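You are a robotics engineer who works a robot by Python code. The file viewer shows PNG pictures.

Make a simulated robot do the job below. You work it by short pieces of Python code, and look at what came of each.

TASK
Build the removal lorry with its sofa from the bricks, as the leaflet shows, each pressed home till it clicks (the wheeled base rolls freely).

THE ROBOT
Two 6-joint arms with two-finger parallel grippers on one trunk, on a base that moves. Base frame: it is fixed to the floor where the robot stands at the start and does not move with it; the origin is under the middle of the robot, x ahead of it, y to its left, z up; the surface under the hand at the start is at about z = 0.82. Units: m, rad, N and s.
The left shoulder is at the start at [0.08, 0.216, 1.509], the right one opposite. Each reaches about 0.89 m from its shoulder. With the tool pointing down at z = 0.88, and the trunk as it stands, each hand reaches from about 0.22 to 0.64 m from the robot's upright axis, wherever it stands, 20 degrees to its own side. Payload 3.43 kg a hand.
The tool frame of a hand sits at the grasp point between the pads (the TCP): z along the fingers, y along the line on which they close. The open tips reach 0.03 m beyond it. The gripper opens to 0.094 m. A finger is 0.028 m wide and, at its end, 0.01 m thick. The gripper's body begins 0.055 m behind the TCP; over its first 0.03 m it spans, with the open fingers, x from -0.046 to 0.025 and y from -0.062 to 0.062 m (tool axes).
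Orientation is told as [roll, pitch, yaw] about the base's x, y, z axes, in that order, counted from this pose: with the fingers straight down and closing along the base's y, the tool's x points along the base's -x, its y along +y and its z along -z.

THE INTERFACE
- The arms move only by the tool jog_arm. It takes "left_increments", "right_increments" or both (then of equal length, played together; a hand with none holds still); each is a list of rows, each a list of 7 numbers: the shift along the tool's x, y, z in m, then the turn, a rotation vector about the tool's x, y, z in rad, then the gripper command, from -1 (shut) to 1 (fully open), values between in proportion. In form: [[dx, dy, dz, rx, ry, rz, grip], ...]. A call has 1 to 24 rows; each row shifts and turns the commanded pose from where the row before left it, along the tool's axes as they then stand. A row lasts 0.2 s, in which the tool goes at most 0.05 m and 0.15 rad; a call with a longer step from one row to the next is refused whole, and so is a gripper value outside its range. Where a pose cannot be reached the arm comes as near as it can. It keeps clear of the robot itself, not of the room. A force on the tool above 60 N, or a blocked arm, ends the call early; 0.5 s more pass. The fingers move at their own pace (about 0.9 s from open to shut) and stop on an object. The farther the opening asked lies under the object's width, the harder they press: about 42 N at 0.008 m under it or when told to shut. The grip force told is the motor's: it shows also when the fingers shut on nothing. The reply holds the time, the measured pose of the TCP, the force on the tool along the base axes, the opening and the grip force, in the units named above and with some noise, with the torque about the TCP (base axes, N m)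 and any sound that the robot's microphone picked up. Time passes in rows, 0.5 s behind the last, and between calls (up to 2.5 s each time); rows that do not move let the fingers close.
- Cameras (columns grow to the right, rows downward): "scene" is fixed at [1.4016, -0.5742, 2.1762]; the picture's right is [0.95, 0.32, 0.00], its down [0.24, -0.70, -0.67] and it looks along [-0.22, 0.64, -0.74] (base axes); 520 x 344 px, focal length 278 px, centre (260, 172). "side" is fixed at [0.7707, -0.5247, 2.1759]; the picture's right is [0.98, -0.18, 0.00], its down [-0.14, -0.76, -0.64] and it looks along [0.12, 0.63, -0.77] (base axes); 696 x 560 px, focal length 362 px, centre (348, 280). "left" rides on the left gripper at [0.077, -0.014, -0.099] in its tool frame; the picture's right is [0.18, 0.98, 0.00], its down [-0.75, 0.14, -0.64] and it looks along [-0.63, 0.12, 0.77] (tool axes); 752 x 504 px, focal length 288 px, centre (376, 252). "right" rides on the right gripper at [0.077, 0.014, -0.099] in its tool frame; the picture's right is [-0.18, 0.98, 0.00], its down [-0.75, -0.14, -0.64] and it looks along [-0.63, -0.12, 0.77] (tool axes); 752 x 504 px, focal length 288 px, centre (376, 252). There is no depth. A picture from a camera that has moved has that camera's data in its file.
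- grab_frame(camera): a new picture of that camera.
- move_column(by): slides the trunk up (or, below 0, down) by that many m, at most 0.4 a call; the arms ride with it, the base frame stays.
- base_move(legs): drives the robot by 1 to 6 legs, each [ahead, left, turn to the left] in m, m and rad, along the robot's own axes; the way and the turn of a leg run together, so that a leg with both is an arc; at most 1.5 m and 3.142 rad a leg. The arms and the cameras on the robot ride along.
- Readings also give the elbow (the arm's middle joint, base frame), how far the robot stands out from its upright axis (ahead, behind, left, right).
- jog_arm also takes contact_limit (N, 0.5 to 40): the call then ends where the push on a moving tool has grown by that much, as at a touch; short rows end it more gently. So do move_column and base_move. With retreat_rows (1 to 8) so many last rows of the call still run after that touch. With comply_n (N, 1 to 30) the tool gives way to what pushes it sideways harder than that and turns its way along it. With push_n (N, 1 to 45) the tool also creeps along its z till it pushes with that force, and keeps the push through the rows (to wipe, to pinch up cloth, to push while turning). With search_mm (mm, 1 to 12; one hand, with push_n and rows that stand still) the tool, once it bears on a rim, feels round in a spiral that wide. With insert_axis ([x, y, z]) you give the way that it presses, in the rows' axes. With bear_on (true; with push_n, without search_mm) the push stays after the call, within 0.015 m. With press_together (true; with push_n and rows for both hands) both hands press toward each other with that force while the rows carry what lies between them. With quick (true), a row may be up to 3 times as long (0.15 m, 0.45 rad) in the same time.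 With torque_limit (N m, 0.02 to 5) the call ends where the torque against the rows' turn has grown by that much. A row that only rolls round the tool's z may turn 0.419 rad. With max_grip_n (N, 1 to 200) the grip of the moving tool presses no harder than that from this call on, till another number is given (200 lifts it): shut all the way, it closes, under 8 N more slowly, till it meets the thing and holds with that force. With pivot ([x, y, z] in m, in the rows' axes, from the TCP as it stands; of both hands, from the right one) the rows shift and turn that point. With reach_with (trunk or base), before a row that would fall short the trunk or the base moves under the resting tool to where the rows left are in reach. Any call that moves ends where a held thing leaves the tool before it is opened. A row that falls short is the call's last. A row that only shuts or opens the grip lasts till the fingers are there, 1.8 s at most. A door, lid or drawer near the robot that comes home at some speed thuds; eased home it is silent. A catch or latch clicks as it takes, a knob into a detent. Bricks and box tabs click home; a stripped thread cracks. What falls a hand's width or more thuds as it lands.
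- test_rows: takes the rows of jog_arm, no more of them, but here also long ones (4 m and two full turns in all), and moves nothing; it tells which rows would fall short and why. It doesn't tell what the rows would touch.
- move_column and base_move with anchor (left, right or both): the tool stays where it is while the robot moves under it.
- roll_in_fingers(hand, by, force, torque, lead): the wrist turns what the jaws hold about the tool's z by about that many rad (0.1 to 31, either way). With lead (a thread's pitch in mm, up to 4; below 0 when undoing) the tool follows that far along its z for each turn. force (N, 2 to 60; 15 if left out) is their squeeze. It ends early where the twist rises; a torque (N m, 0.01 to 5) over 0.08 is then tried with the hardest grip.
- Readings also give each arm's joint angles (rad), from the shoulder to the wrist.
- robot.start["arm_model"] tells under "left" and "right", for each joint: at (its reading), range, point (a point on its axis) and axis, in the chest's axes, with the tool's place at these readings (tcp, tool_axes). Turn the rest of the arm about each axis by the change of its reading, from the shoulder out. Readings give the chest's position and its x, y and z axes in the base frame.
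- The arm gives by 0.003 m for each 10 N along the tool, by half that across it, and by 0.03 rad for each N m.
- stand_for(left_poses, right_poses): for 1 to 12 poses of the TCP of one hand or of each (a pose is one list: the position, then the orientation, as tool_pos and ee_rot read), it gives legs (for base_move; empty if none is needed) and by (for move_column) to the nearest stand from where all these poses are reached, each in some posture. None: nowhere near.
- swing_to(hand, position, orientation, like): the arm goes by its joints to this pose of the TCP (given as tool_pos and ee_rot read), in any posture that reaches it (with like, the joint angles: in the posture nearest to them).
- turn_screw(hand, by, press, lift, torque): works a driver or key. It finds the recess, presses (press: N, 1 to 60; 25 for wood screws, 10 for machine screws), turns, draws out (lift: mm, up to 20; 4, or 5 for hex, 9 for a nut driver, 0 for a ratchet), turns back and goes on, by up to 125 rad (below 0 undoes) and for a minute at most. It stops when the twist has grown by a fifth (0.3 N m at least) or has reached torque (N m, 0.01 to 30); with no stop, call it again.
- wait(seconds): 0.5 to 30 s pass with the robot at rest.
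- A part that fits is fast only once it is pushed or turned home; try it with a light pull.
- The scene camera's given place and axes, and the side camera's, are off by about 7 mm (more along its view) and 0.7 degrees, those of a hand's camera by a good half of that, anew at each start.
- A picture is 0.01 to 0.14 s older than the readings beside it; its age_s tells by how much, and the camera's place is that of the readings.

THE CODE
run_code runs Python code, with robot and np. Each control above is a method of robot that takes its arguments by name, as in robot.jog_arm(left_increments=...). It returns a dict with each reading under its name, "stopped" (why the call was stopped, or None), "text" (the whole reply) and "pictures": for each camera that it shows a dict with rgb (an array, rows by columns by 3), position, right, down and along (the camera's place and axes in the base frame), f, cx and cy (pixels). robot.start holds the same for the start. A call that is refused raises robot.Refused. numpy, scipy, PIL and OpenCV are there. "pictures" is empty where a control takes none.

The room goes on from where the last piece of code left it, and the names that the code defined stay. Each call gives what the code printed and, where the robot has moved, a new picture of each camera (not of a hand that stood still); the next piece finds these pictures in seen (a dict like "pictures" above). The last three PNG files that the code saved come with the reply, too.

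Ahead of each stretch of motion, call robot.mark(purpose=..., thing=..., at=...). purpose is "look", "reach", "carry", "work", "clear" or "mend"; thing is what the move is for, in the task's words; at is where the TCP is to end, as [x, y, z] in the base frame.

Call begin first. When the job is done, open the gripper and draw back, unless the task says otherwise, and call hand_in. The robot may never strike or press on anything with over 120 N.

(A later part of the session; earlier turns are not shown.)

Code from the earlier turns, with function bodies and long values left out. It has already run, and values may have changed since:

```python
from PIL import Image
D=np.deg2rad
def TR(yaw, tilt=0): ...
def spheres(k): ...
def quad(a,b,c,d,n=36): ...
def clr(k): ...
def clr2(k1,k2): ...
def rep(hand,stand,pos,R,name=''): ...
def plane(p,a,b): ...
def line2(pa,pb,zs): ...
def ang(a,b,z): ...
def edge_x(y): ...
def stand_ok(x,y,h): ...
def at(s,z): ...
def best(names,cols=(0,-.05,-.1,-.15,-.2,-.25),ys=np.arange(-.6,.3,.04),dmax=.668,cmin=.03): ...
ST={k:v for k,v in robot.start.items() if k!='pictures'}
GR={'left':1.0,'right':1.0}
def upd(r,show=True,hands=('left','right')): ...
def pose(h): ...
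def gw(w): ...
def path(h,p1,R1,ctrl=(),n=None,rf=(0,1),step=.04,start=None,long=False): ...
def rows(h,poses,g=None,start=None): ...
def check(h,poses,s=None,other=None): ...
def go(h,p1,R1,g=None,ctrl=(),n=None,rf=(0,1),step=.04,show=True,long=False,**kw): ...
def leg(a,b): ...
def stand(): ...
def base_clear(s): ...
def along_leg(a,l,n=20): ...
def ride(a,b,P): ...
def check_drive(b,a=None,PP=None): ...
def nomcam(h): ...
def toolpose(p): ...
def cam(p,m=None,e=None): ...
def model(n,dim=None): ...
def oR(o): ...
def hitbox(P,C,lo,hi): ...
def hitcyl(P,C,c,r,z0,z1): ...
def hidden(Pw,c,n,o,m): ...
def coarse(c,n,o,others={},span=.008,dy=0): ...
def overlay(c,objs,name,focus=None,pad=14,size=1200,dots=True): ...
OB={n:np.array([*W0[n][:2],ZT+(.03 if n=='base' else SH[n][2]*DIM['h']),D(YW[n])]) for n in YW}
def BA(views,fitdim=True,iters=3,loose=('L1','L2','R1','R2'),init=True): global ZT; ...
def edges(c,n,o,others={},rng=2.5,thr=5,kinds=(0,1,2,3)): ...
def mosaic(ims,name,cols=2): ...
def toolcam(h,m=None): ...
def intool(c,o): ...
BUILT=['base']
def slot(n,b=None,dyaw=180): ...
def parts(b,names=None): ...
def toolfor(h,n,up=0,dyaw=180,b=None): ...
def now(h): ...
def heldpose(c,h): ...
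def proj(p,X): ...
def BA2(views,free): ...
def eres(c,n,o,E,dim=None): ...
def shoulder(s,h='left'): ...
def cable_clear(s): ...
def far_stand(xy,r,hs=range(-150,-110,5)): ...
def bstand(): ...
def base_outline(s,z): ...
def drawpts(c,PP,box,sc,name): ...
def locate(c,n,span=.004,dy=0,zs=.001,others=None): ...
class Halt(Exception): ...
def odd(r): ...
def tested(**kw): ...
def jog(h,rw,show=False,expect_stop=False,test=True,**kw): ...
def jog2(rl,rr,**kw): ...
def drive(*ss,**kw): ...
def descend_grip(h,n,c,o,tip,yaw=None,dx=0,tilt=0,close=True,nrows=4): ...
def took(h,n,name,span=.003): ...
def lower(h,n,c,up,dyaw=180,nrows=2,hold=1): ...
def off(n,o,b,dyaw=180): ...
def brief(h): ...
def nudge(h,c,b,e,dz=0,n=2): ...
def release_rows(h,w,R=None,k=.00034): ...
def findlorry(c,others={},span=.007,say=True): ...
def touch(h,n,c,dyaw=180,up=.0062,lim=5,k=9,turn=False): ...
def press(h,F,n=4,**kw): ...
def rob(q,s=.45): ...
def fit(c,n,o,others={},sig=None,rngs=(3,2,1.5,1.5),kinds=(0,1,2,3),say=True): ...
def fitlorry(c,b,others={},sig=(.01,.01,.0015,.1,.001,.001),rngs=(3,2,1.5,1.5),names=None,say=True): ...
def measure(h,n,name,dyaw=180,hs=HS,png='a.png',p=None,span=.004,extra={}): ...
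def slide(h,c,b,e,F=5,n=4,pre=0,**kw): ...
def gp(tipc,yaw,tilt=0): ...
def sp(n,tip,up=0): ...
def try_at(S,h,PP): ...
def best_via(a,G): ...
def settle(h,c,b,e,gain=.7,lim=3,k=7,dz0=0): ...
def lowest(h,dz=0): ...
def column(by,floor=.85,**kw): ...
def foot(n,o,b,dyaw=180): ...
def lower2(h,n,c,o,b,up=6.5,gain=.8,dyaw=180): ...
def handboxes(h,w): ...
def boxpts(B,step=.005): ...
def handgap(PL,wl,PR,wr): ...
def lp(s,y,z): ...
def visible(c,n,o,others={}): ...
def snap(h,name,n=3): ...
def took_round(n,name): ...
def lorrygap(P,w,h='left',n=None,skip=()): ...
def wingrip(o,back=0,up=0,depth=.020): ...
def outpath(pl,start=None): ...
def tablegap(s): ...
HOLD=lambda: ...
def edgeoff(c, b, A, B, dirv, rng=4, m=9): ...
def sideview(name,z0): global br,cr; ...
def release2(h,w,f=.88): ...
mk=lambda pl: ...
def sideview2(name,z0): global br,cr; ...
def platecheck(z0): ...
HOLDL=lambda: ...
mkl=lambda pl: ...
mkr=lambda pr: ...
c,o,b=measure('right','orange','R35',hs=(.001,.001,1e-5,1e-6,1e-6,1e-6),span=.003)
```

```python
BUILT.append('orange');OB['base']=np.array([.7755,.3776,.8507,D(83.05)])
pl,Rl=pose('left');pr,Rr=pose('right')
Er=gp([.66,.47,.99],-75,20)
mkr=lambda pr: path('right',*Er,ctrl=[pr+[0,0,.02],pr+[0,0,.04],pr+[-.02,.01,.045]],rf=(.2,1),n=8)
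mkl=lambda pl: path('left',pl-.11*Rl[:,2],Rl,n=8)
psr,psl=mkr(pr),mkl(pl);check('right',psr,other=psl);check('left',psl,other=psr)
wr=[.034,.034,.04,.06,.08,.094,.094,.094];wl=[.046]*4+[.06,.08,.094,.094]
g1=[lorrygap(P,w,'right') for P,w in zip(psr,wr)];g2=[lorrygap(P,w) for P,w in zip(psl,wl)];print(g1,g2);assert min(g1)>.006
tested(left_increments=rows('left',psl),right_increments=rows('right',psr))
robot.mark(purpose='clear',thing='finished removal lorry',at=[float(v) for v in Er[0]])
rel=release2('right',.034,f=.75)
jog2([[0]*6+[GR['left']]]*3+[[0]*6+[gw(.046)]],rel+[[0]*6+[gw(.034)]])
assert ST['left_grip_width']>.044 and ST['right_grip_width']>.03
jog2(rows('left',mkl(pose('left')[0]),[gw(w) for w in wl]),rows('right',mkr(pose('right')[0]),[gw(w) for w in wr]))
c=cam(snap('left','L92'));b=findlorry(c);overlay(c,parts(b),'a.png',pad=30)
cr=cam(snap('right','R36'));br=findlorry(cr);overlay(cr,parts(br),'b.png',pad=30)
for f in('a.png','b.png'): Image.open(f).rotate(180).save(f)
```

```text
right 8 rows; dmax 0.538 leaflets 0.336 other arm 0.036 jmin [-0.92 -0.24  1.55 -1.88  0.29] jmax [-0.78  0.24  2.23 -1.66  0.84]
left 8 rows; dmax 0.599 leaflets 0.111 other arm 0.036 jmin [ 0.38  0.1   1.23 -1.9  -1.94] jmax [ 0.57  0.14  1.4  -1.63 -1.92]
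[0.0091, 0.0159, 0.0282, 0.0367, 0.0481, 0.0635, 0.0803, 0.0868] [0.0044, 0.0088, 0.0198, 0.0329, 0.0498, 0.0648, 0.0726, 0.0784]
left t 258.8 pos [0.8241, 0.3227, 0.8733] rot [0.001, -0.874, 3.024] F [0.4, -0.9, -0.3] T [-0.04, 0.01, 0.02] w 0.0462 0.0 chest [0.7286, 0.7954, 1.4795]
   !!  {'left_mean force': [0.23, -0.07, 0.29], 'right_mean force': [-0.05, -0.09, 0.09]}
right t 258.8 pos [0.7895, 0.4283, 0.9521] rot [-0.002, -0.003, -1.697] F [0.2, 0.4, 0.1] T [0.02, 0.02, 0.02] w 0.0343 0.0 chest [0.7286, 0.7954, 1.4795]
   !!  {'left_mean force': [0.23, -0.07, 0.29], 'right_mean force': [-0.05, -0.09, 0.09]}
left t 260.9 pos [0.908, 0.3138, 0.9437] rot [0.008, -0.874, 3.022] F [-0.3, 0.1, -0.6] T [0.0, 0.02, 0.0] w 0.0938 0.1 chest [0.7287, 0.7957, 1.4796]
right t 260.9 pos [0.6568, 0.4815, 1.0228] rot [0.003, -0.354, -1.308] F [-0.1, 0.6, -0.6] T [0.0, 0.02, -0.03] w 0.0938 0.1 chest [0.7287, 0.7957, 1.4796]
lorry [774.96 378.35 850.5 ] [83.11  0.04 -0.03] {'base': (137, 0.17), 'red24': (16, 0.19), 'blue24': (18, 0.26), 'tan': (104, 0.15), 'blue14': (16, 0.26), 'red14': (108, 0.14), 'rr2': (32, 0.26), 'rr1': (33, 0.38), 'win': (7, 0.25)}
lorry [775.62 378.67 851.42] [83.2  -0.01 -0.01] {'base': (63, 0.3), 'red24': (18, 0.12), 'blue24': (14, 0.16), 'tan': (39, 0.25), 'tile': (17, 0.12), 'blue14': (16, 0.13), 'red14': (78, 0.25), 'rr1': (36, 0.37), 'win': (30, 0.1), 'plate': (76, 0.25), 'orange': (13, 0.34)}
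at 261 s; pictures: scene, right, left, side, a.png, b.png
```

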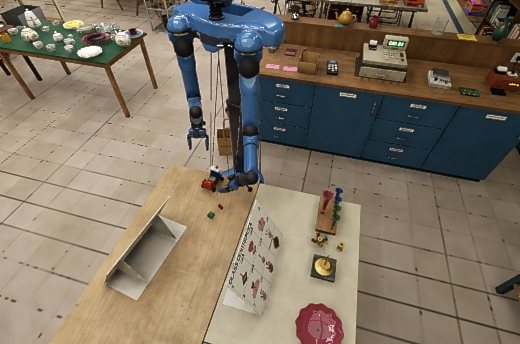

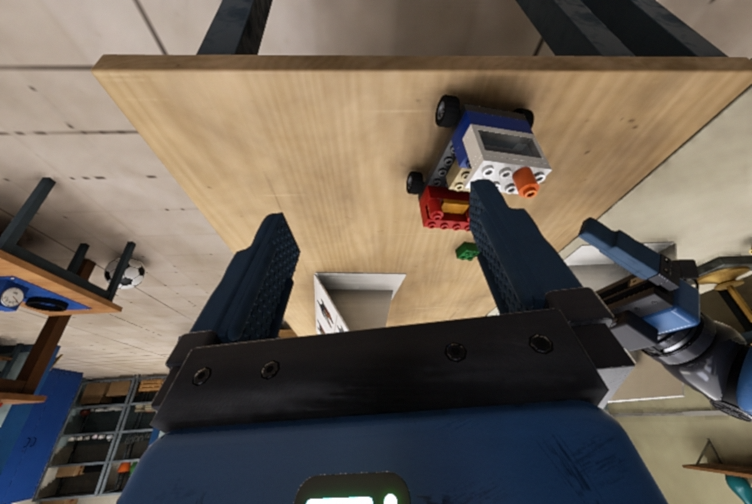

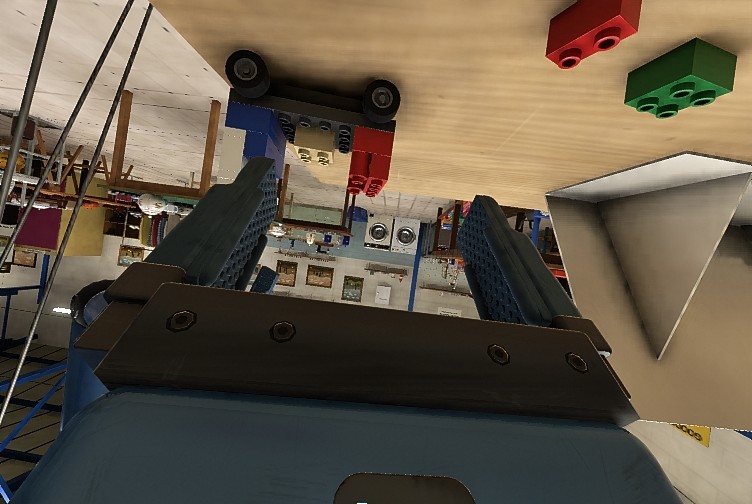

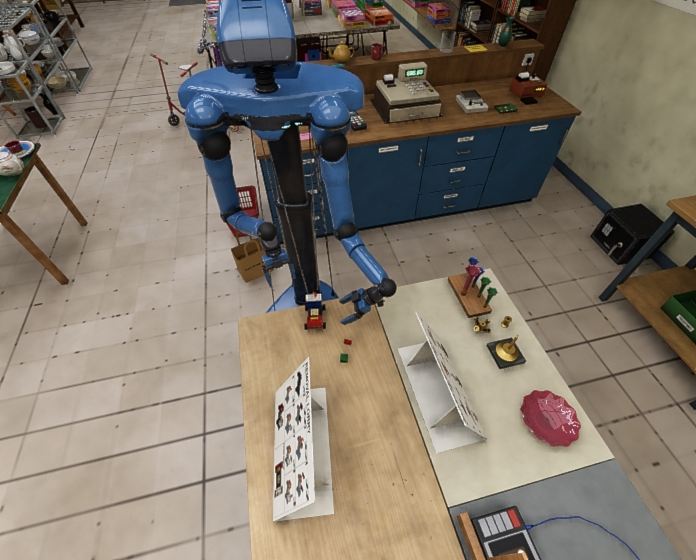

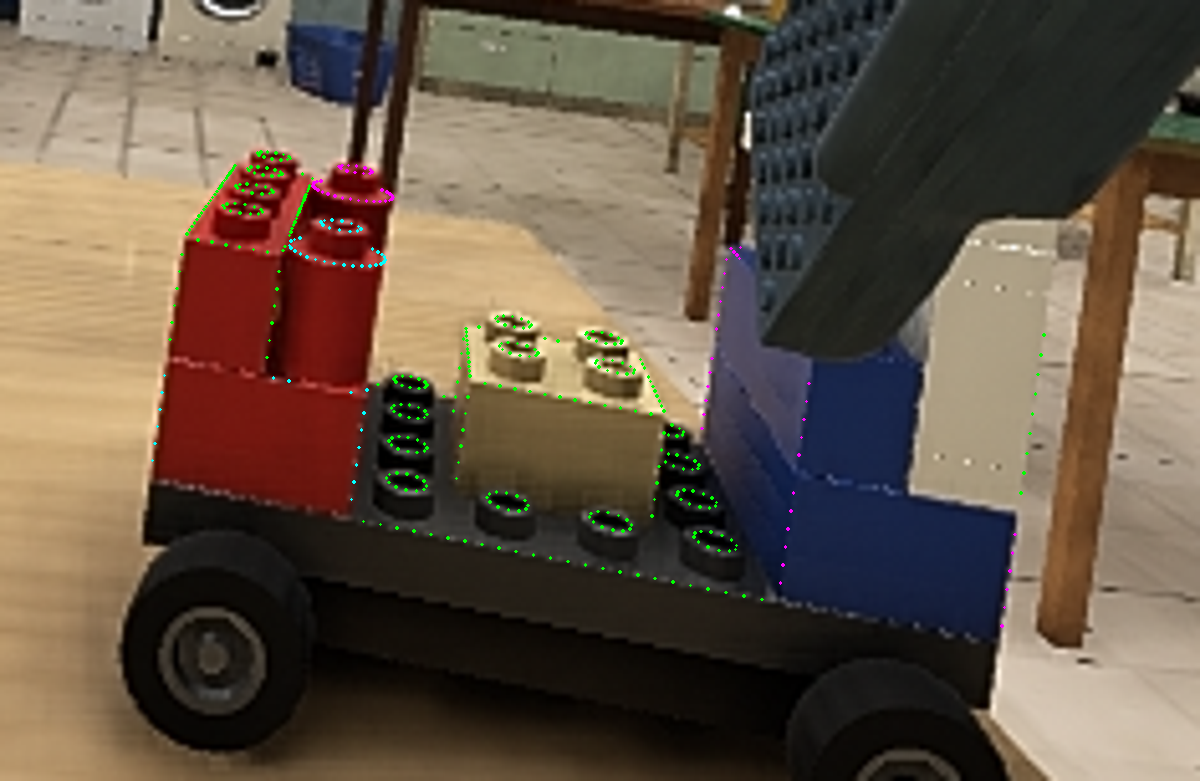

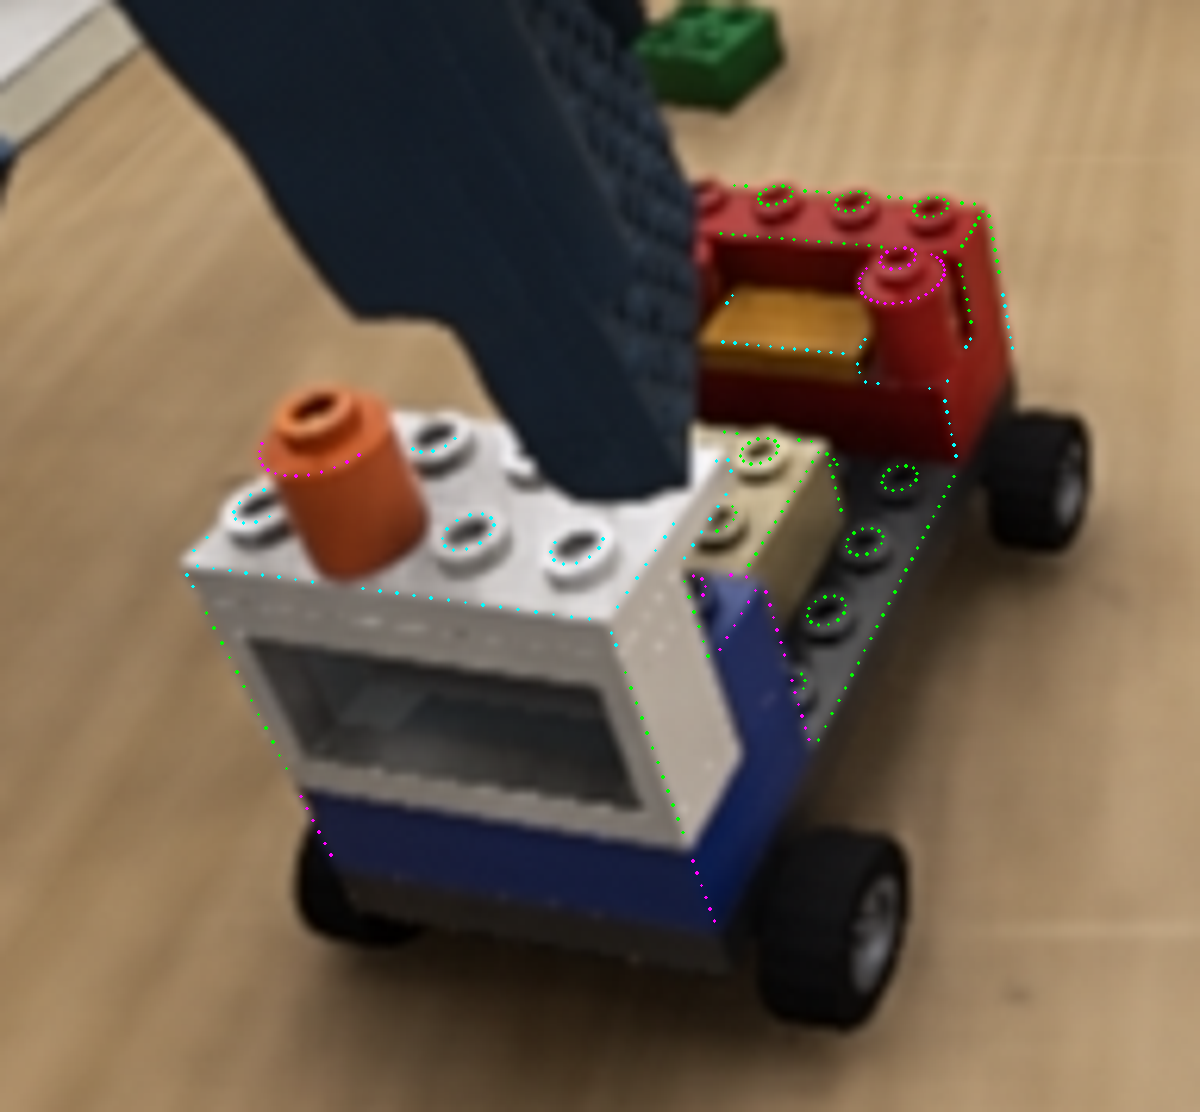

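```python
for h,nm in(('left','L93'),('right','R37')):
    c_=cam(snap(h,nm));b_=findlorry(c_,say=False);print(h,(b_[:3]*1e3).round(1));PP=parts(b_)
    for n in BUILT[1:]:
        cc=dict(c_)
        if n=='orange' and h=='right': cc['w']=.05
        if visible(cc,n,PP[n],PP)[0].sum()<16: continue
        o_=fit(cc,n,PP[n],PP,sig=[1e-6,1e-6,.003,1e-6,1e-6,1e-6],say=False);print('  ',n,'dz mm %.2f'%((o_[2]-PP[n][2])*1e3))
    if h=='left':
        for n in('green','red12'): print(OB[n][:2].round(4));locate(c_,n)
    else: cc['w']=.05;overlay(cc,PP,'a.png',focus=['orange'],pad=25);Image.open('a.png').rotate(180).save('a.png')
```

```text
left [774.9 378.4 850.5]
   red24 dz mm 0.17
   blue24 dz mm 0.01
   tan dz mm 0.12
   blue14 dz mm 0.13
   red14 dz mm -0.01
   rr2 dz mm -0.13
   rr1 dz mm -0.19
[0.8679 0.157 ]
green [867.14 157.71 836.95] [-13.81   0.     0.  ] n 122 med 0.12
[0.8955 0.2276]
red12 [894.66 228.21 836.96] [63.55 -0.    0.  ] n 66 med 0.12
right [775.6 378.6 851.4]
   red24 dz mm -0.36
   blue24 dz mm 0.01
   tan dz mm -0.11
   tile dz mm -0.13
   blue14 dz mm 0.28
   red14 dz mm 0.19
   rr1 dz mm -0.22
   win dz mm 0.01
   plate dz mm 0.02
   orange dz mm -0.10
at 261 s; pictures: a.png
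```

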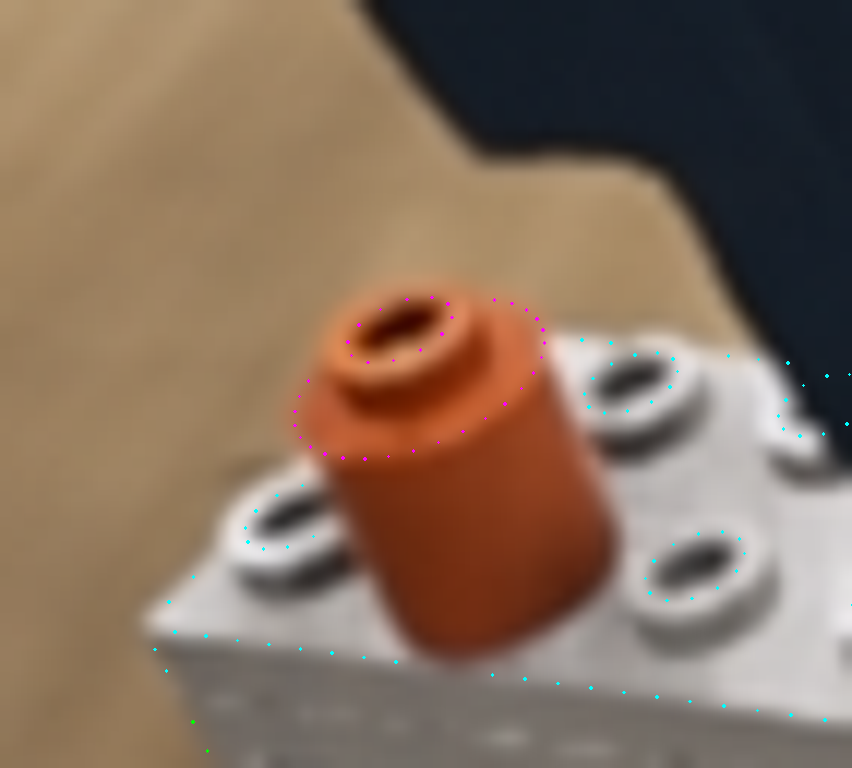

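Request:
hand_in()

```text
Handed in.
```

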